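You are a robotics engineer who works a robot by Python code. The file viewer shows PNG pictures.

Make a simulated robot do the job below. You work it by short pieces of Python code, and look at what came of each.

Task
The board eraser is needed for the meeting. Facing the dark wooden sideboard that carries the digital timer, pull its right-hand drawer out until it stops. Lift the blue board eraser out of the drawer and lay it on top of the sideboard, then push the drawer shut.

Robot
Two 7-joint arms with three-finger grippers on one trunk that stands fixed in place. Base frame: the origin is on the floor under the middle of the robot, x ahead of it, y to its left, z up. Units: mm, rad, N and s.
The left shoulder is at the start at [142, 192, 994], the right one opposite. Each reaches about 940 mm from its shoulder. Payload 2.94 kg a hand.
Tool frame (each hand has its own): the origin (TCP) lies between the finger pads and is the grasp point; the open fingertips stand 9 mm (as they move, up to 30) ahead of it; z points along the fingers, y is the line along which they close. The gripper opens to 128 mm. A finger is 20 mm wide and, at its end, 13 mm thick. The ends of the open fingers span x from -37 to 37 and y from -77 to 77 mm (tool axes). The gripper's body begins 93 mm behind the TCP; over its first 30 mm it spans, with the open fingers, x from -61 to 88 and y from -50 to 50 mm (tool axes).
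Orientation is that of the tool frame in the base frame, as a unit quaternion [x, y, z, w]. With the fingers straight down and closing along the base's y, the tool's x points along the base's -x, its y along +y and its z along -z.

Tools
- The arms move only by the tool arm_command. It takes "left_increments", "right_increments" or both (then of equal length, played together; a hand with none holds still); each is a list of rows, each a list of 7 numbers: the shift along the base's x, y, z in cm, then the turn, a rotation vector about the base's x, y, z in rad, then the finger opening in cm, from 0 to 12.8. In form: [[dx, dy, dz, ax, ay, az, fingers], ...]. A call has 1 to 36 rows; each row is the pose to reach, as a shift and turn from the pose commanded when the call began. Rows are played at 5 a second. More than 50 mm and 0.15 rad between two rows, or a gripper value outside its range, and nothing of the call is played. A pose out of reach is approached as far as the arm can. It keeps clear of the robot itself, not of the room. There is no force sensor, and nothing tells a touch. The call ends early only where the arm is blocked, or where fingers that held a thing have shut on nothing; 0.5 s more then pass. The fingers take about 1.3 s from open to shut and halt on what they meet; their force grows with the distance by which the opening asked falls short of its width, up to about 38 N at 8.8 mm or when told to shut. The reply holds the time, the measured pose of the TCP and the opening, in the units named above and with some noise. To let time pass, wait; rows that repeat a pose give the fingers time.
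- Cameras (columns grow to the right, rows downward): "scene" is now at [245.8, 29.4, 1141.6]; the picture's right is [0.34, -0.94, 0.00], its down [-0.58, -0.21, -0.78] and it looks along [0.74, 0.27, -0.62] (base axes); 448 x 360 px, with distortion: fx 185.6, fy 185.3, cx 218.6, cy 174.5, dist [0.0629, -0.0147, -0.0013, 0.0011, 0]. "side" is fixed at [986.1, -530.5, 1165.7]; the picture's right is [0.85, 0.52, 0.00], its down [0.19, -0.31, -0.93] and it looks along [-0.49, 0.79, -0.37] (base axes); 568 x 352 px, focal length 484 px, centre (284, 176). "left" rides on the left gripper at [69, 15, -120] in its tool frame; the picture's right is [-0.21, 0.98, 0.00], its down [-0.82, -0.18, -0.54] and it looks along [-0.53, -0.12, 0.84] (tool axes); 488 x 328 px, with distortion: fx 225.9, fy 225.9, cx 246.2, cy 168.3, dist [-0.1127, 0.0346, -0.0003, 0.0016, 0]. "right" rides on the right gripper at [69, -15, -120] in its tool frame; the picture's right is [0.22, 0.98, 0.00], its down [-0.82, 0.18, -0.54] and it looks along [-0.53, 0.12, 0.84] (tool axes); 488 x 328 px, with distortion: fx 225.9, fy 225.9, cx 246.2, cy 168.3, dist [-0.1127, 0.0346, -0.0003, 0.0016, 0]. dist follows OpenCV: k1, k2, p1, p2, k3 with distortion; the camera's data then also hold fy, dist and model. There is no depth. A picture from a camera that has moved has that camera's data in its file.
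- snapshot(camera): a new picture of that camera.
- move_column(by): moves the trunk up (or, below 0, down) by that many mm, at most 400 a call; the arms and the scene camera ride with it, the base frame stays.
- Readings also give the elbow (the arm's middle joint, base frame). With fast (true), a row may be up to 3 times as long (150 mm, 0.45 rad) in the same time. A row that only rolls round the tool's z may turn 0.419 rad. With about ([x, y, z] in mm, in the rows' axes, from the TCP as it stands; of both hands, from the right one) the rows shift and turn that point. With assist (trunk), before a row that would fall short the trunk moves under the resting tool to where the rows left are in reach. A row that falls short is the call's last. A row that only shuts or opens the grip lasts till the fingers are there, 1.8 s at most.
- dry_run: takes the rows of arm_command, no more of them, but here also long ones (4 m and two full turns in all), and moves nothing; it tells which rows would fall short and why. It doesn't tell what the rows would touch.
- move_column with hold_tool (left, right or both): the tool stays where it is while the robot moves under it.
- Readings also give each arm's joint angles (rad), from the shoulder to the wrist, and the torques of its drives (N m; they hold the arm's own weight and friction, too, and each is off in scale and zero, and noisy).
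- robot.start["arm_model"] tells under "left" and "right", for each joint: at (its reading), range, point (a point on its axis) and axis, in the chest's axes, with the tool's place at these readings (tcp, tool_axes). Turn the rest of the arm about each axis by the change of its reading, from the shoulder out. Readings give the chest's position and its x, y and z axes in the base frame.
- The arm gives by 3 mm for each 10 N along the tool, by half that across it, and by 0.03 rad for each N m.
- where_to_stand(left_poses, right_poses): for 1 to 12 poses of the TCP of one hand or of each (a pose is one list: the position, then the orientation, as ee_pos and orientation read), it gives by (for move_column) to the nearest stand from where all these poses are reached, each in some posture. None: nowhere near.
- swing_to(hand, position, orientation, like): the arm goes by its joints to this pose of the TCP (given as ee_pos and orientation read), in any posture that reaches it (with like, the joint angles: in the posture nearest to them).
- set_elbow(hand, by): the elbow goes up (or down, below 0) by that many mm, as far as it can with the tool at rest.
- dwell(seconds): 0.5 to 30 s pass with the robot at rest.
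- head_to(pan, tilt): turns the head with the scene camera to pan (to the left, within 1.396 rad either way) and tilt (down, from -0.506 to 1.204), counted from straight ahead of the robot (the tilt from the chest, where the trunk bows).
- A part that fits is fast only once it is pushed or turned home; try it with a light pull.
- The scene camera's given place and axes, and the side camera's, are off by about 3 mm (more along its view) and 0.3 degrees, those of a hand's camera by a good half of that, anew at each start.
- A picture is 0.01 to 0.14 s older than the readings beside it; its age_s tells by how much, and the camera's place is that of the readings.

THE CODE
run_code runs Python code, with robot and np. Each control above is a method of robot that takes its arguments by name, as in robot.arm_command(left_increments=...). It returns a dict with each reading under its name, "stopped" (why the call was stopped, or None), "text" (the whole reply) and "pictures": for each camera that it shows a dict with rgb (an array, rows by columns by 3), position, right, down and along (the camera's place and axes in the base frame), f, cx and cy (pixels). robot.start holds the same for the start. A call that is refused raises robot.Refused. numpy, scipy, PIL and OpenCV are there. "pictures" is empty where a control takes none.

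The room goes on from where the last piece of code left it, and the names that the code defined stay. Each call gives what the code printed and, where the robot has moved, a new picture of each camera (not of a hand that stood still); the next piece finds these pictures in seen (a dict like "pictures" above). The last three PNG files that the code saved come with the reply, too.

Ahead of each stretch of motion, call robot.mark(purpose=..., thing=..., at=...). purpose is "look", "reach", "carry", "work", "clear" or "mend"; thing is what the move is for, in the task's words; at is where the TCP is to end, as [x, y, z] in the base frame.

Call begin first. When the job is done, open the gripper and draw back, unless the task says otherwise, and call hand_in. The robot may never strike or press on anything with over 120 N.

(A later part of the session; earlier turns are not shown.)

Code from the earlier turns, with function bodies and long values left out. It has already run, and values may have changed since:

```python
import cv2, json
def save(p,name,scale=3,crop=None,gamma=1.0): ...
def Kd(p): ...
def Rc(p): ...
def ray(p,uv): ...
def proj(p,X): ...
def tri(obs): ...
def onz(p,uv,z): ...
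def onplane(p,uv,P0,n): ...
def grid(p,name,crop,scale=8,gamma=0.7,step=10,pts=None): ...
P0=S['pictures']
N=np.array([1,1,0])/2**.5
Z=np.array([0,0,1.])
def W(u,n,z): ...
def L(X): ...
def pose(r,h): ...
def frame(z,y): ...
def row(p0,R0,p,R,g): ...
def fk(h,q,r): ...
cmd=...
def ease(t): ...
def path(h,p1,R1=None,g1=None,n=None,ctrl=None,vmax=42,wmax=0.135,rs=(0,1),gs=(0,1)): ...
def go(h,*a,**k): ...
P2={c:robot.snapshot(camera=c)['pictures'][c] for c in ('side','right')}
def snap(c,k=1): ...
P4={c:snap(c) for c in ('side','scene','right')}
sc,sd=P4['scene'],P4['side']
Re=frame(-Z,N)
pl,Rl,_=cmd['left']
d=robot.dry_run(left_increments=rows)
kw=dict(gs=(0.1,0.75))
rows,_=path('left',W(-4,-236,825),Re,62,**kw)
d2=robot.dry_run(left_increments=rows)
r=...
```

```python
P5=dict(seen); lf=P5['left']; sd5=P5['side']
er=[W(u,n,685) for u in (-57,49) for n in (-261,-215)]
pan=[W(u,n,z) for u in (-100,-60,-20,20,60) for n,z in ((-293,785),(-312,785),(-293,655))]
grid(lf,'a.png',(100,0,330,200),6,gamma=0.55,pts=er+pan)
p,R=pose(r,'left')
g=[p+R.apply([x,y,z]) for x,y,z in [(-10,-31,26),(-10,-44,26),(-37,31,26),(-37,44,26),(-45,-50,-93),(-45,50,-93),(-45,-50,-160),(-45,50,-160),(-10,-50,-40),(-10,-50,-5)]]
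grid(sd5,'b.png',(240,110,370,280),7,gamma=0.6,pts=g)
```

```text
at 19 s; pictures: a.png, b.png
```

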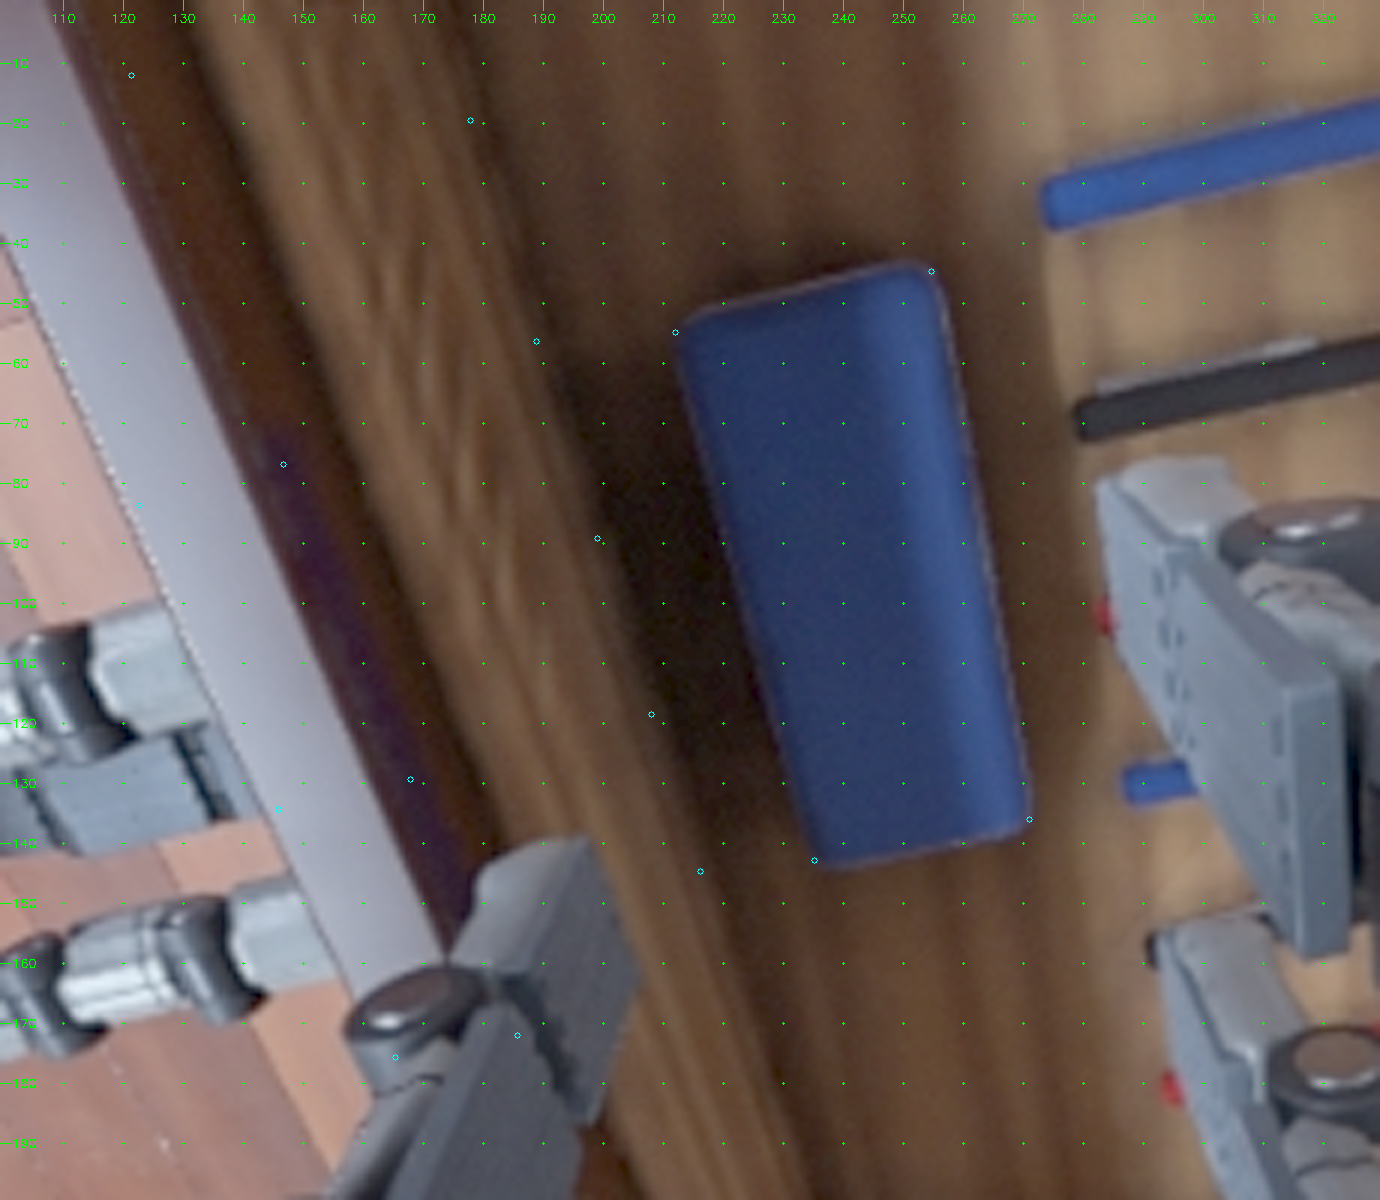

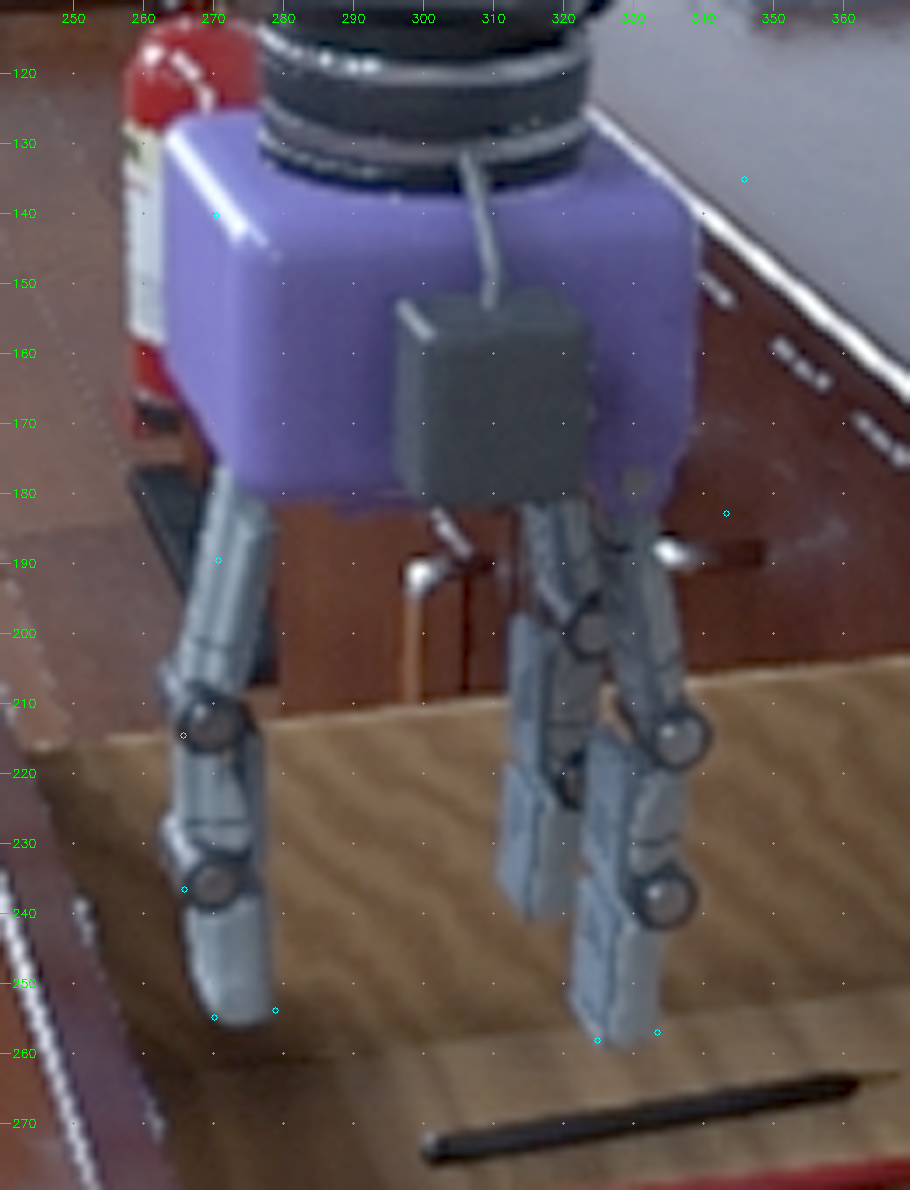

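```python
print([L(onz(lf,uv,655)) for uv in [(180,20),(191,57),(200,89),(209,118)]])
r=go('left',W(-4.5,-237.8,692),g1=58,vmax=28,gs=(0,0.3))
if not r['stopped']:
    r=go('left',W(-4.5,-237.8,692),g1=37,n=1)
print(r['text'])
```

```text
[array([ -98.9, -290.8,  655. ]), array([ -58.8, -290.9,  655. ]), array([ -20.1, -291.7,  655. ]), array([  19.4, -291.6,  655. ])]
8 rows; stopped: None | L [  -4.7 -236.4  692.4] err [0.8 1.1 0.4] [0.004 0.    0.004] grip 57.9 t 20.9
1 rows; stopped: None | L [  -4.7 -236.1  692.2] err [1.  1.3 0.2] [0.004 0.    0.004] grip 48.1 t 21.6
time_s: 21.6
left_ee_pos: [669.8, 21.2, 692.2]
left_orientation: [0.381, 0.925, 0.002, -0.001]
left_grip_width: 48.1
left_joint angles: [1.929, 0.826, -1.169, 1.497, 1.388, -1.58, 0.307]
left_joint torques: [25.76, 5.7, 11.08, 1.9, -0.03, -0.04, 0.14]
left_elbow: [490.0, 303.0, 933.7]
right_ee_pos: [581.0, -69.6, 708.0]
right_orientation: [0.271, 0.654, 0.653, 0.271]
right_grip_width: 9.5
right_joint angles: [0.572, 0.922, -0.363, 2.101, -2.325, -0.009, -1.681]
right_joint torques: [9.75, 4.15, 15.3, 6.94, -0.31, -2.84, -0.63]
right_elbow: [161.1, -460.7, 734.9]
left joints allow a turn about the tool's z of: [3.316, -2.793]
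trunk travel left (down, up): [-204.0, 343.0]
chest position: [96.5, -0.5, 1002.3]
chest axes: [[0.7711, -0.0002, -0.6367], [0.0, 1.0, -0.0002], [0.6367, 0.0002, 0.7711]]
head pan, tilt: [0.347, 0.67]
at 22 s; pictures: scene, left, side
```

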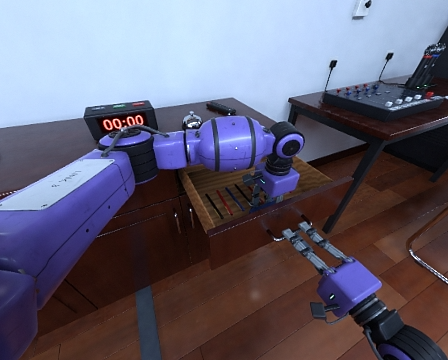

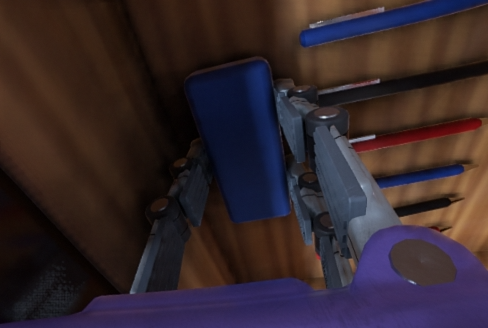

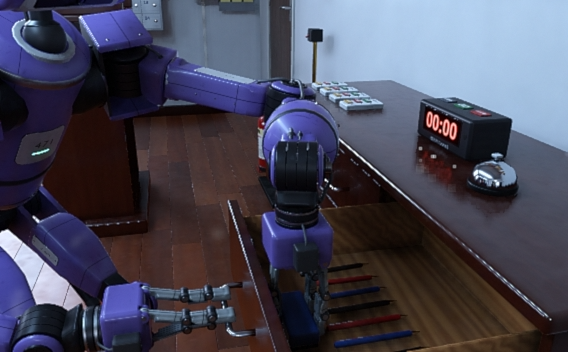

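```python
P6=dict(seen)
grid(P6['scene'],'a.png',(75,90,215,150),9,gamma=0.55)
grid(P4['side'],'b.png',(405,85,530,205),9,gamma=0.55)
kw=dict(ctrl=[W(-4,-232,900),W(-100,-100,920),W(-240,90,960),W(-240,90,890)],vmax=44)
PL=W(-240,90,851)
rows,_=path('left',PL,**kw)
print(len(rows),robot.dry_run(left_increments=rows)['text'])
print(L(cmd['left'][0]+np.array(rows)[:,:3]*10))
```

```text
24 every row is in reach
[[  -4.5 -237.6  697.2]
 [  -4.8 -236.7  711.8]
 [  -6.1 -234.3  733.4]
 [  -9.4 -229.   759.5]
 [ -15.5 -219.8  787.6]
 [ -25.3 -205.5  815.6]
 [ -39.2 -185.8  841.6]
 [ -57.1 -160.7  864.6]
 [ -78.5 -130.9  883.7]
 [-102.4  -98.   898.7]
 [-127.4  -63.6  909.2]
 [-152.   -29.9  915.4]
 [-174.8    1.2  917.5]
 [-194.5   28.1  915.7]
 [-210.4   49.8  910.7]
 [-222.4   66.1  903.2]
 [-230.6   77.2  894.1]
 [-235.6   84.   884.4]
 [-238.3   87.7  875. ]
 [-239.5   89.3  866.6]
 [-239.9   89.9  859.8]
 [-240.    90.   854.9]
 [-240.    90.   852. ]
 [-240.    90.   851. ]]
at 22 s; pictures: scene, side, a.png, b.png
```

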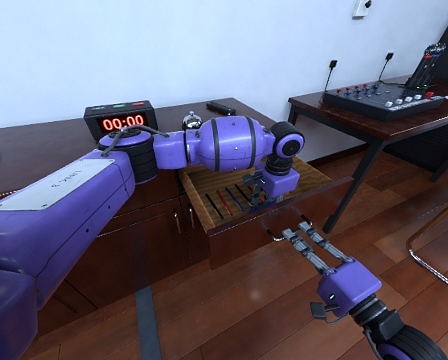

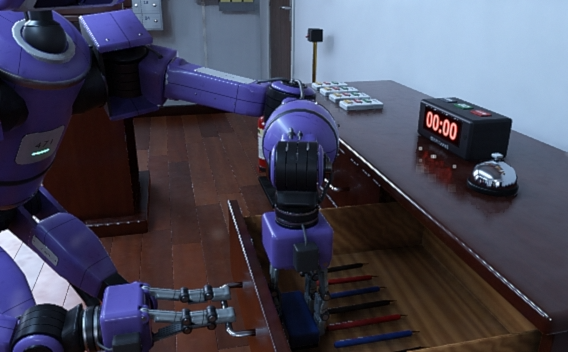

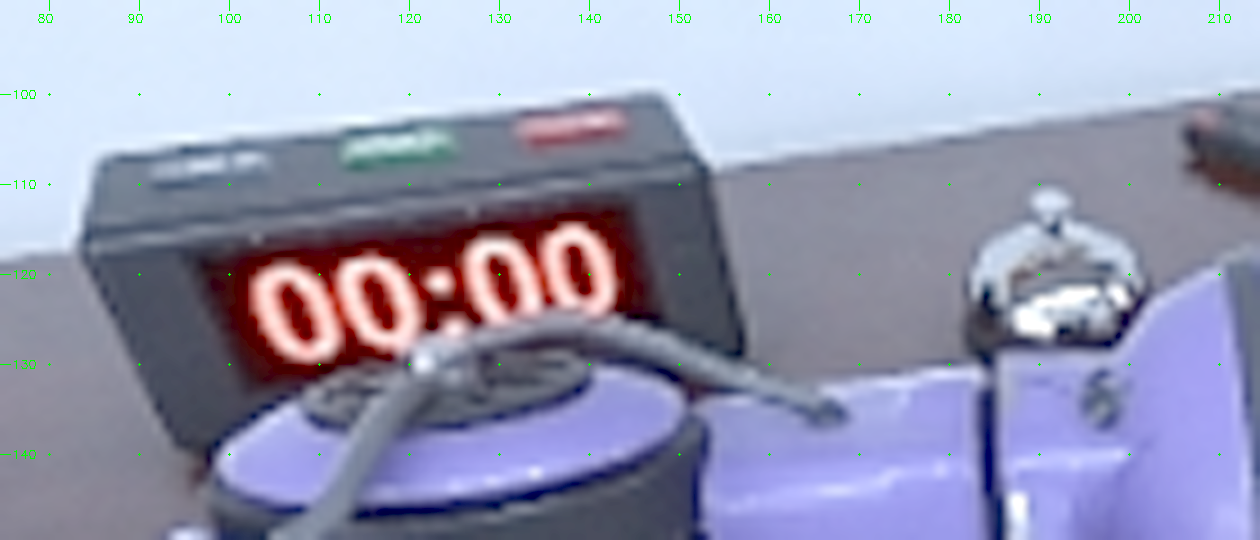

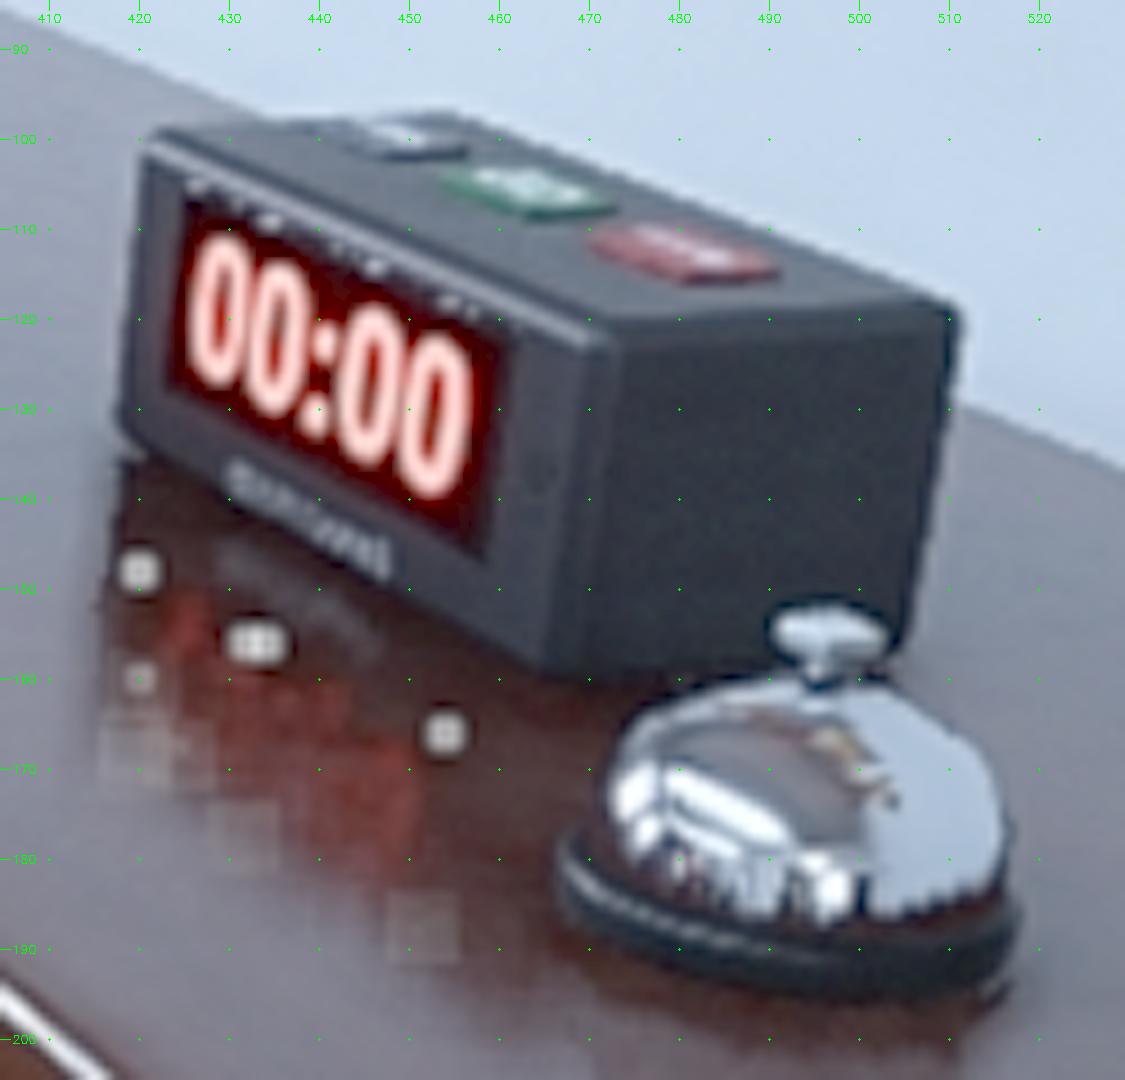

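```python
for a,b in [((P0['scene'],(96,140.5)),(418,134.5)),((P6['scene'],(157.3,130)),(466.5,160.5)),((P6['scene'],(153,107.5)),(471.5,122)),((P6['scene'],(83.8,116.5)),(420.5,100))]:
    X,e=tri([a,(P4['side'],b)]);print(L(X),e)
robot.mark(purpose='carry',thing='blue board eraser (onto the top of the sideboard)',at=PL.tolist())
r=go('left',PL,**kw); print(r['text'])
P7={c:snap(c) for c in ('side','left')}
grid(P7['side'],'b.png',(370,110,500,220),9,gamma=0.55)
save(np.hstack([P6['left']['rgb'][30:260,150:370],P7['left']['rgb'][30:260,150:370]]),'a.png',3,gamma=0.6)
```

```text
[-448.9  197.6  816.6] [ 0.1  0.3  0.1 -0.2]
[-237.8  197.2  819.7] [-0.1 -0.5 -0.1  0.3]
[-235.   193.9  905.2] [ 0.   0.1  0.  -0.1]
[-449.7  194.7  903.8] [ 0.  0.  0. -0.]
24 rows; stopped: None | L [-240.2   91.7  857.5] err [1.1 1.3 6.5] [0.004 0.    0.003] grip 48.1 t 26.6
time_s: 26.6
left_ee_pos: [735.1, 419.5, 857.5]
left_orientation: [0.381, 0.924, 0.002, -0.001]
left_grip_width: 48.1
left_joint angles: [1.963, 1.314, -0.925, 1.03, 1.463, -1.805, -0.613]
left_joint torques: [17.71, 7.21, 7.2, 1.33, -0.02, 0.33, 0.16]
left_elbow: [410.0, 441.7, 1019.3]
right_ee_pos: [580.9, -69.8, 708.0]
right_orientation: [0.271, 0.654, 0.653, 0.271]
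right_grip_width: 9.5
right_joint angles: [0.572, 0.92, -0.365, 2.1, -2.325, -0.01, -1.681]
right_joint torques: [11.19, 6.5, 12.23, 10.0, 0.02, -3.07, -0.09]
right_elbow: [162.3, -459.1, 734.8]
left joints allow a turn about the tool's z of: [2.269, -3.665]
trunk travel left (down, up): [-204.0, 343.0]
chest position: [96.0, -0.9, 1002.7]
chest axes: [[0.7716, 0.0002, -0.6361], [0.0, 1.0, 0.0002], [0.6361, -0.0002, 0.7716]]
head pan, tilt: [0.347, 0.67]
at 27 s; pictures: scene, left, side, b.png, a.png
```

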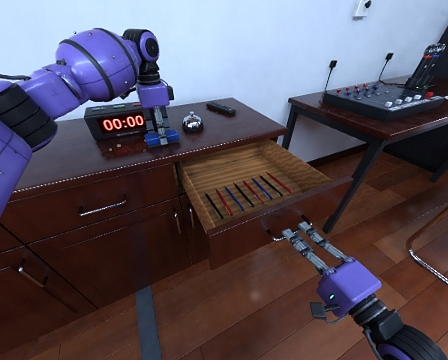

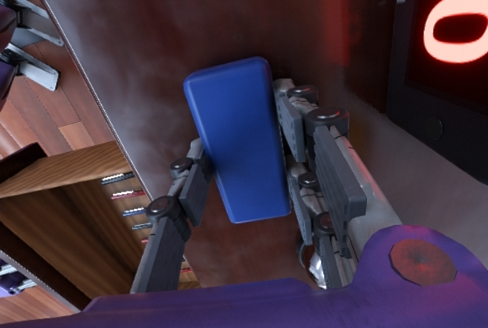

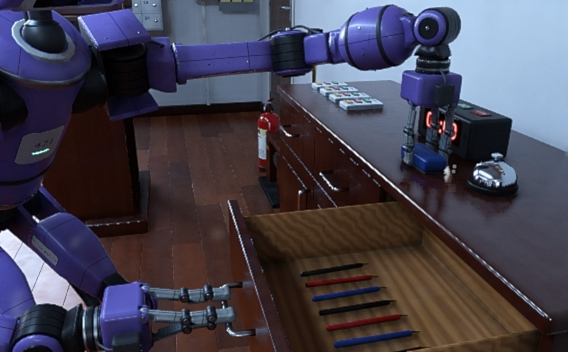

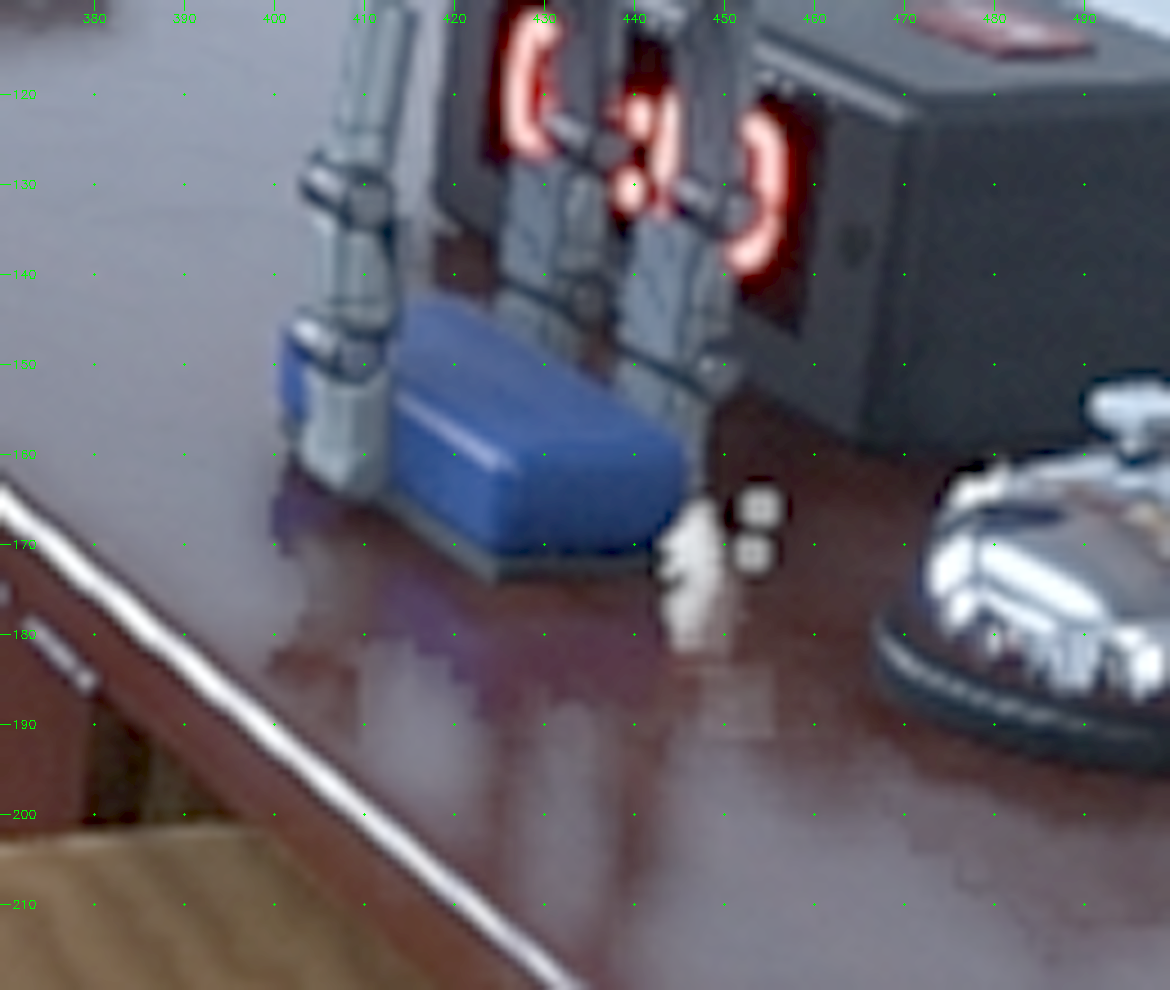

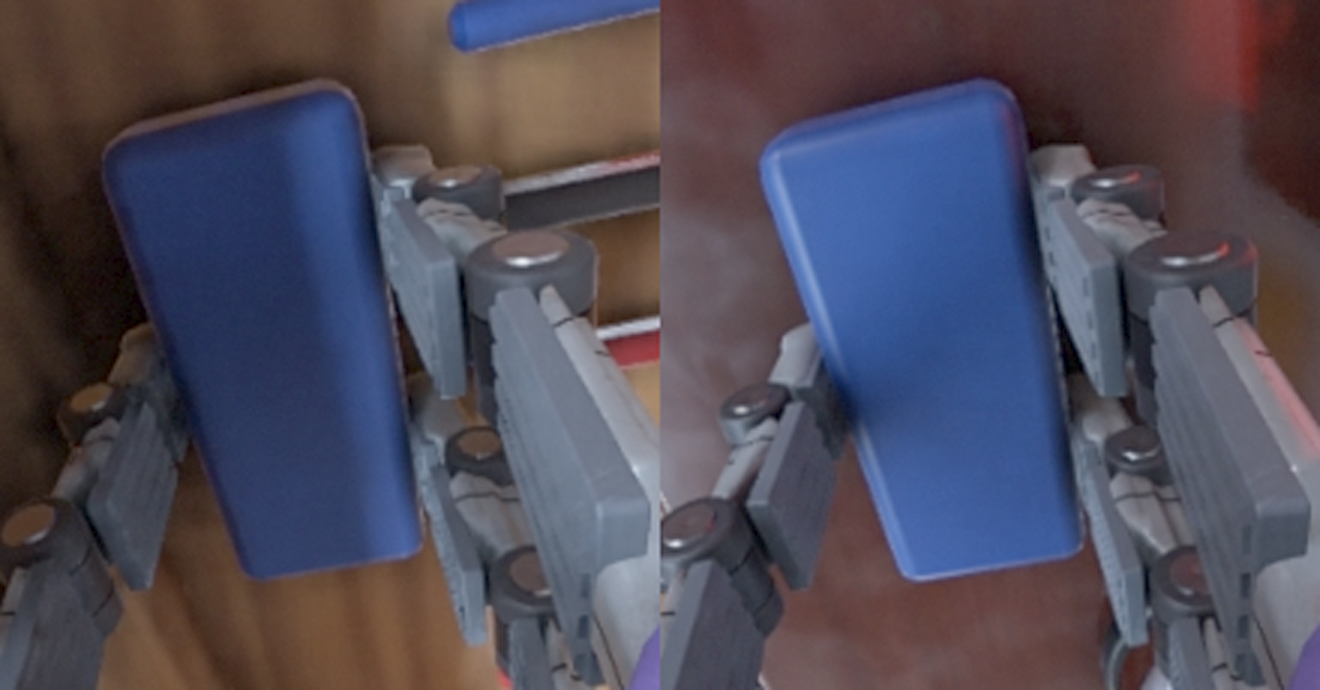

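```python
BK=W(-300,-70,945)
robot.mark(purpose='clear',thing='blue board eraser',at=BK.tolist())
r=go('left',W(-240,90,856),g1=76,n=3)
kw2=dict(ctrl=[W(-240,90,945),W(-250,60,945)],vmax=42)
rows,_=path('left',BK,**kw2)
d=robot.dry_run(left_increments=rows);print(d['text'])
if r['left_grip_width']>65 and 'every row' in d['text']:
    r=go('left',BK,**kw2)
print(r['text'])
```

```text
3 rows; stopped: None | L [-239.7   91.7  857.6] err [1.5 1.  1.6] [0.    0.006 0.003] grip 75.7 t 27.6
every row is in reach
9 rows; stopped: None | L [-299.1  -69.5  944.7] err [ 0.9 -0.3 -0.3] [ 0.001 -0.003  0.003] grip 75.7 t 29.8
time_s: 29.8
left_ee_pos: [579.4, 347.2, 944.7]
left_orientation: [0.381, 0.924, 0.001, 0.001]
left_grip_width: 75.7
left_joint angles: [1.983, 1.679, -0.88, 1.752, 1.81, -1.881, -0.154]
left_joint torques: [14.7, 7.82, 10.85, -2.08, -0.03, -0.17, 0.12]
left_elbow: [301.6, 508.5, 1071.9]
right_ee_pos: [580.8, -69.8, 708.0]
right_orientation: [0.271, 0.654, 0.653, 0.271]
right_grip_width: 9.5
right_joint angles: [0.572, 0.922, -0.368, 2.096, -2.325, -0.016, -1.682]
right_joint torques: [10.95, 5.49, 12.26, 9.68, -0.02, -2.88, -0.05]
right_elbow: [160.2, -459.9, 734.0]
left joints allow a turn about the tool's z of: [2.793, -2.443]
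trunk travel left (down, up): [-204.0, 343.0]
chest position: [96.1, -0.4, 1003.8]
chest axes: [[0.7721, 0.0, -0.6355], [0.0, 1.0, 0.0], [0.6355, 0.0, 0.7721]]
head pan, tilt: [0.347, 0.67]
at 30 s; pictures: scene, left, side
```

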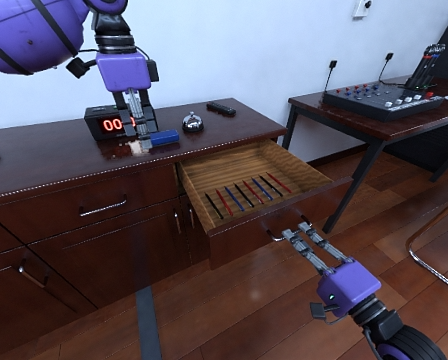

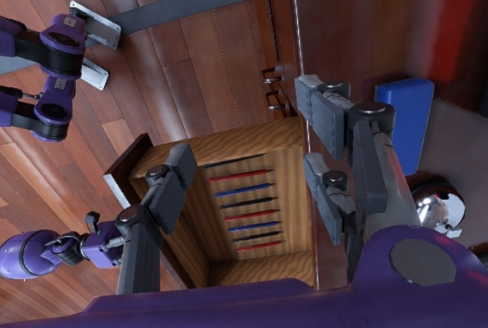

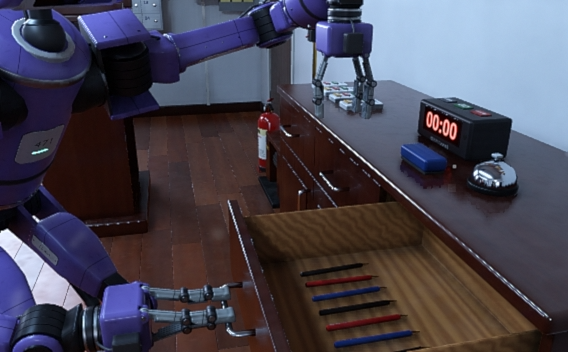

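```python
CL=W(-2.5,-46,707)
rows,_=path('right',CL,vmax=26)
d=robot.dry_run(right_increments=rows);print(d['text'])
if 'every row' in d['text']:
    robot.mark(purpose='work',thing='right-hand drawer (push shut)',at=CL.tolist())
    r=go('right',CL,vmax=26); print(r['text'])
    P8={c:snap(c) for c in ('side','right')}
    save(np.vstack([P2['side']['rgb'][170:352,330:568],P8['side']['rgb'][170:352,330:568]]),'a.png',4,gamma=0.55)
    save(np.hstack([P2['right']['rgb'][0:260,110:420],P8['right']['rgb'][0:260,110:420]]),'b.png',2.5,gamma=0.6)
```

```text
every row is in reach
19 rows; stopped: None | L [ -2.7 -51.5 707.7] err [-4.  -3.8  0.7] [-0.001 -0.001  0.005] grip 9.5 t 33.8
time_s: 33.8
left_ee_pos: [578.2, 347.8, 946.6]
left_orientation: [0.382, 0.924, 0.0, -0.001]
left_grip_width: 75.7
left_joint angles: [1.984, 1.677, -0.878, 1.747, 1.812, -1.887, -0.155]
left_joint torques: [14.99, 7.61, 10.62, -1.92, -0.08, -0.01, 0.14]
left_elbow: [303.5, 509.2, 1069.9]
right_ee_pos: [801.8, 150.3, 707.7]
right_orientation: [0.27, 0.653, 0.654, 0.271]
right_grip_width: 9.5
right_joint angles: [1.332, 0.436, -0.646, 1.286, -2.403, 0.028, -1.656]
right_joint torques: [30.67, 0.29, 15.81, 6.21, -0.49, -2.59, -0.68]
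right_elbow: [382.1, -241.7, 721.2]
right joints allow a turn about the tool's z of: [5.934, -1.745]
trunk travel left (down, up): [-204.0, 343.0]
chest position: [94.8, 0.1, 1002.7]
chest axes: [[0.7724, 0.0003, -0.6351], [0.0, 1.0, 0.0005], [0.6351, -0.0004, 0.7724]]
head pan, tilt: [0.347, 0.67]
at 34 s; pictures: scene, right, side, a.png, b.png
```

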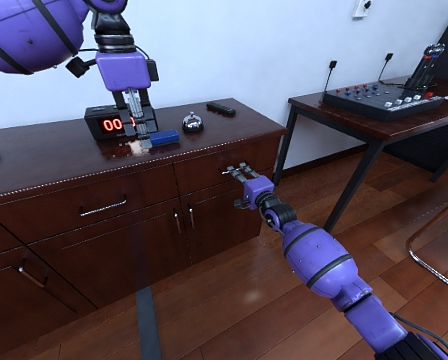

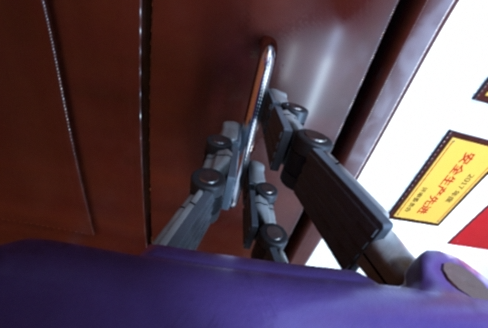

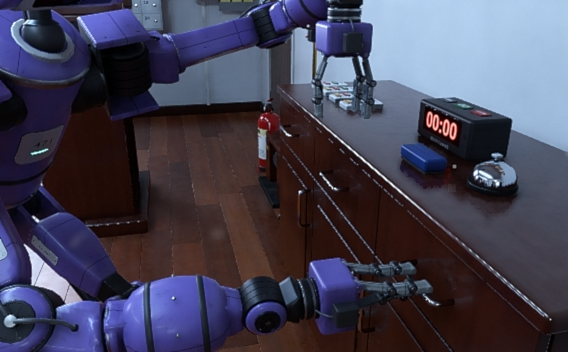

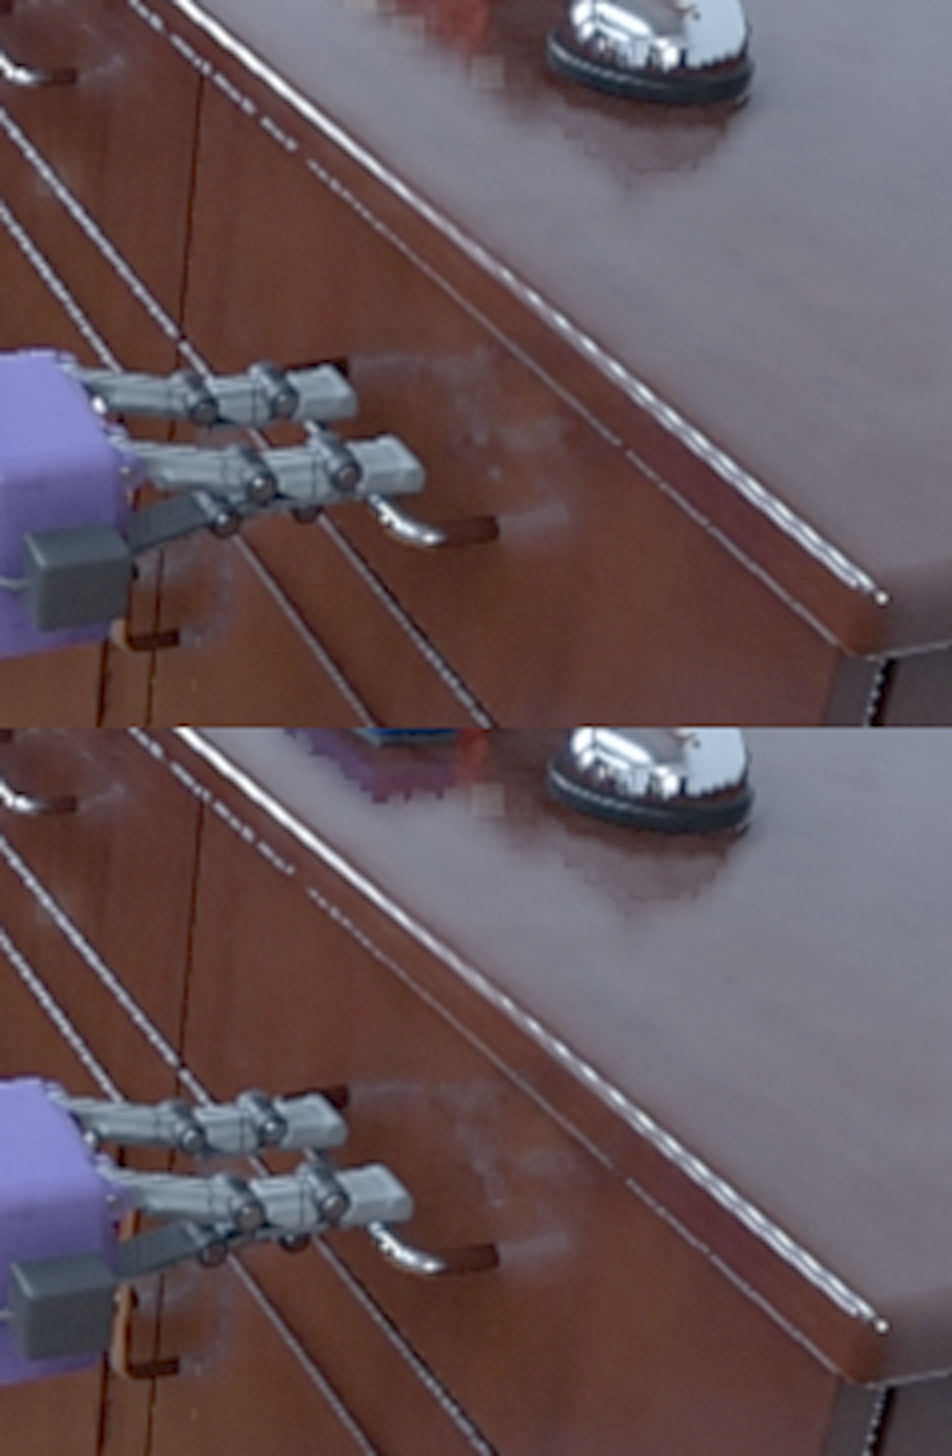

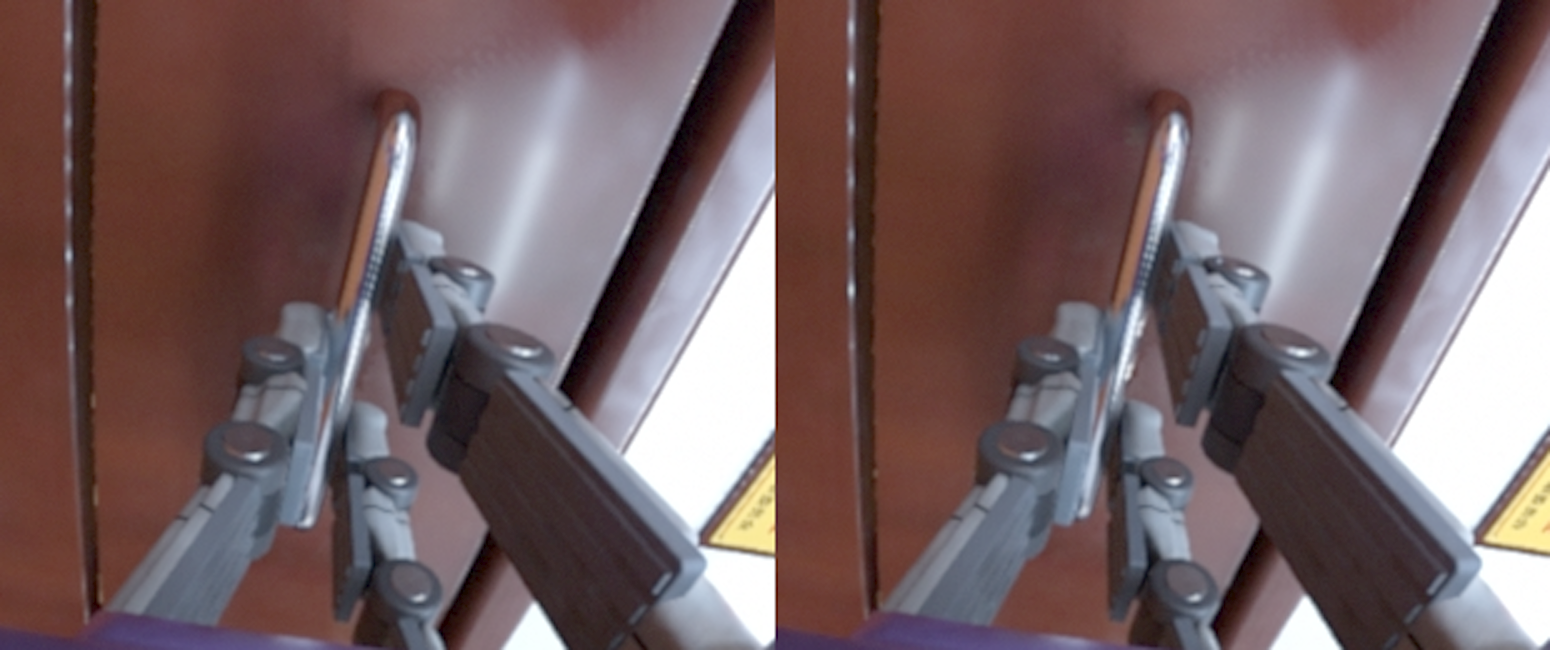

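```python
RB=W(-2.5,-200,712)
robot.mark(purpose='clear',thing='handle of the right-hand drawer',at=RB.tolist())
r=go('right',CL,g1=55,n=1)
if r['right_grip_width']>40:
    r=go('right',RB,g1=80,vmax=36)
P9={c:snap(c) for c in ('side','scene')}
save(np.vstack([P0['side']['rgb'][70:352,270:568],P9['side']['rgb'][70:352,270:568]]),'a.png',2.7,gamma=0.6)
save(np.vstack([P0['scene']['rgb'][80:250,50:310],P9['scene']['rgb'][80:250,50:310]]),'b.png',4,gamma=0.6)
g=lambda p:cv2.cvtColor(p['rgb'][250:315,390:465],cv2.COLOR_RGB2GRAY).astype(np.float32)
print('handle shift px',cv2.findTransformECC(g(P0['side']),g(P9['side']),np.eye(2,3,dtype=np.float32),cv2.MOTION_TRANSLATION))
```

```text
1 rows; stopped: None | L [ -1.8 -48.1 709.1] err [-1.  -2.   2.1] [-0.001 -0.001  0.001] grip 55.0 t 35.0
7 rows; stopped: None | L [  -1.2 -201.9  713.4] err [-0.4 -2.3  1.4] [ 0.003 -0.003  0.004] grip 79.9 t 36.8
handle shift px (0.9990185715481635, array([[ 1.        ,  0.        , -0.00489231],
       [ 0.        ,  1.        ,  0.0064841 ]], dtype=float32))
at 37 s; pictures: scene, right, side, a.png, b.png
```

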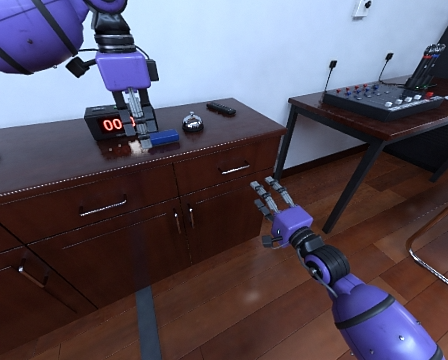

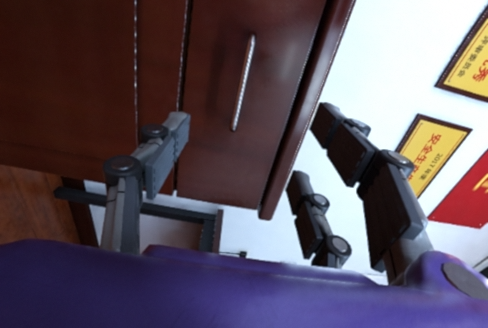

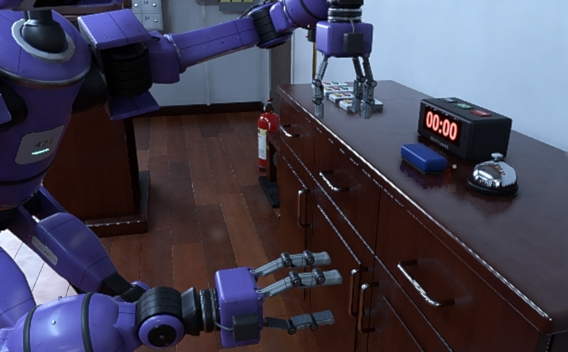

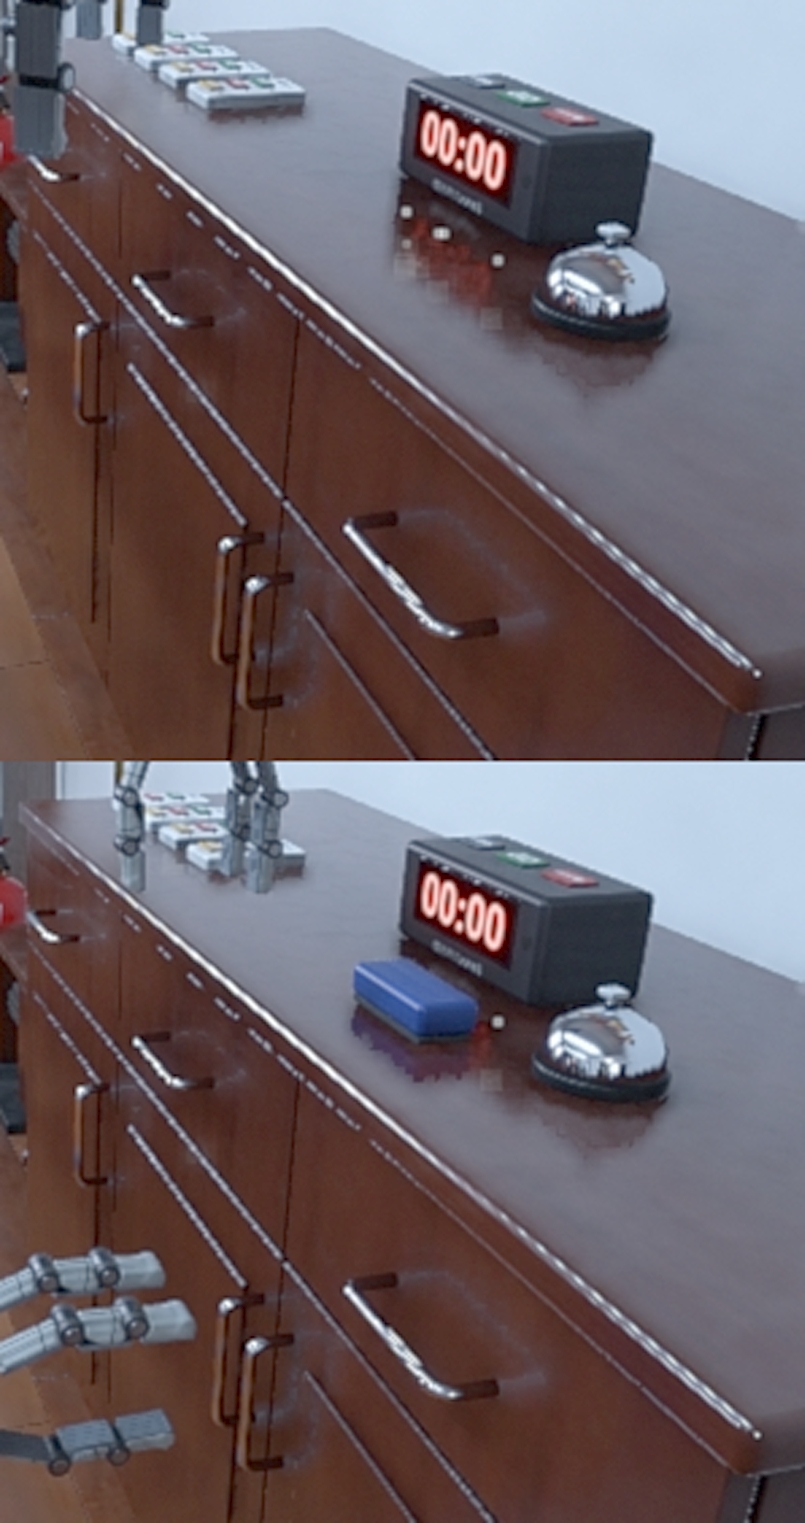

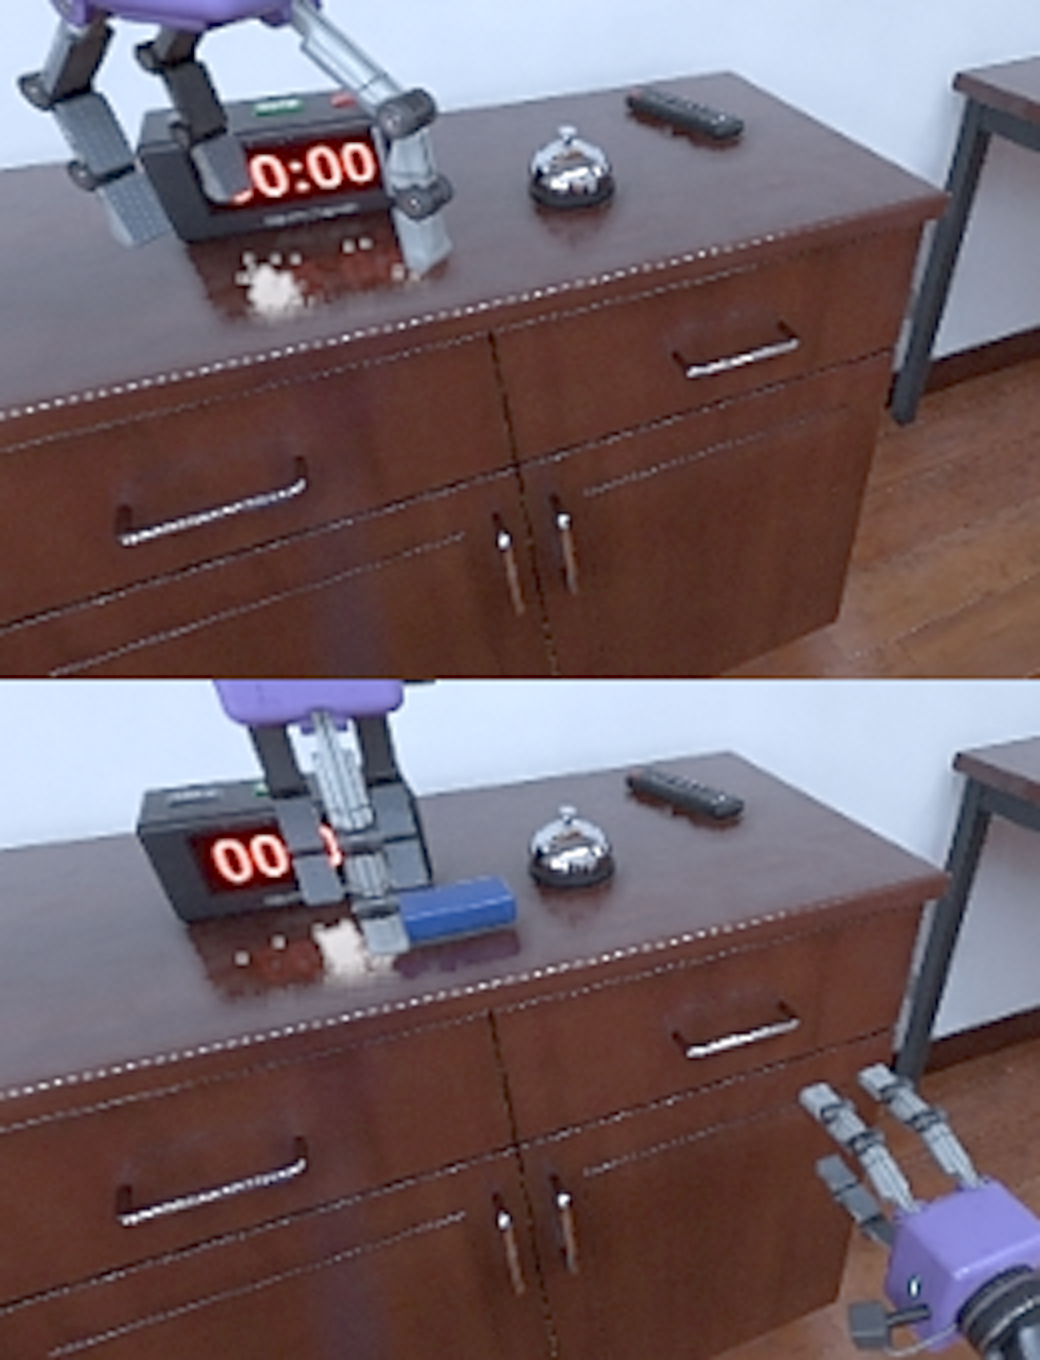

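Request:
hand_in()

```text
Handed in.
```

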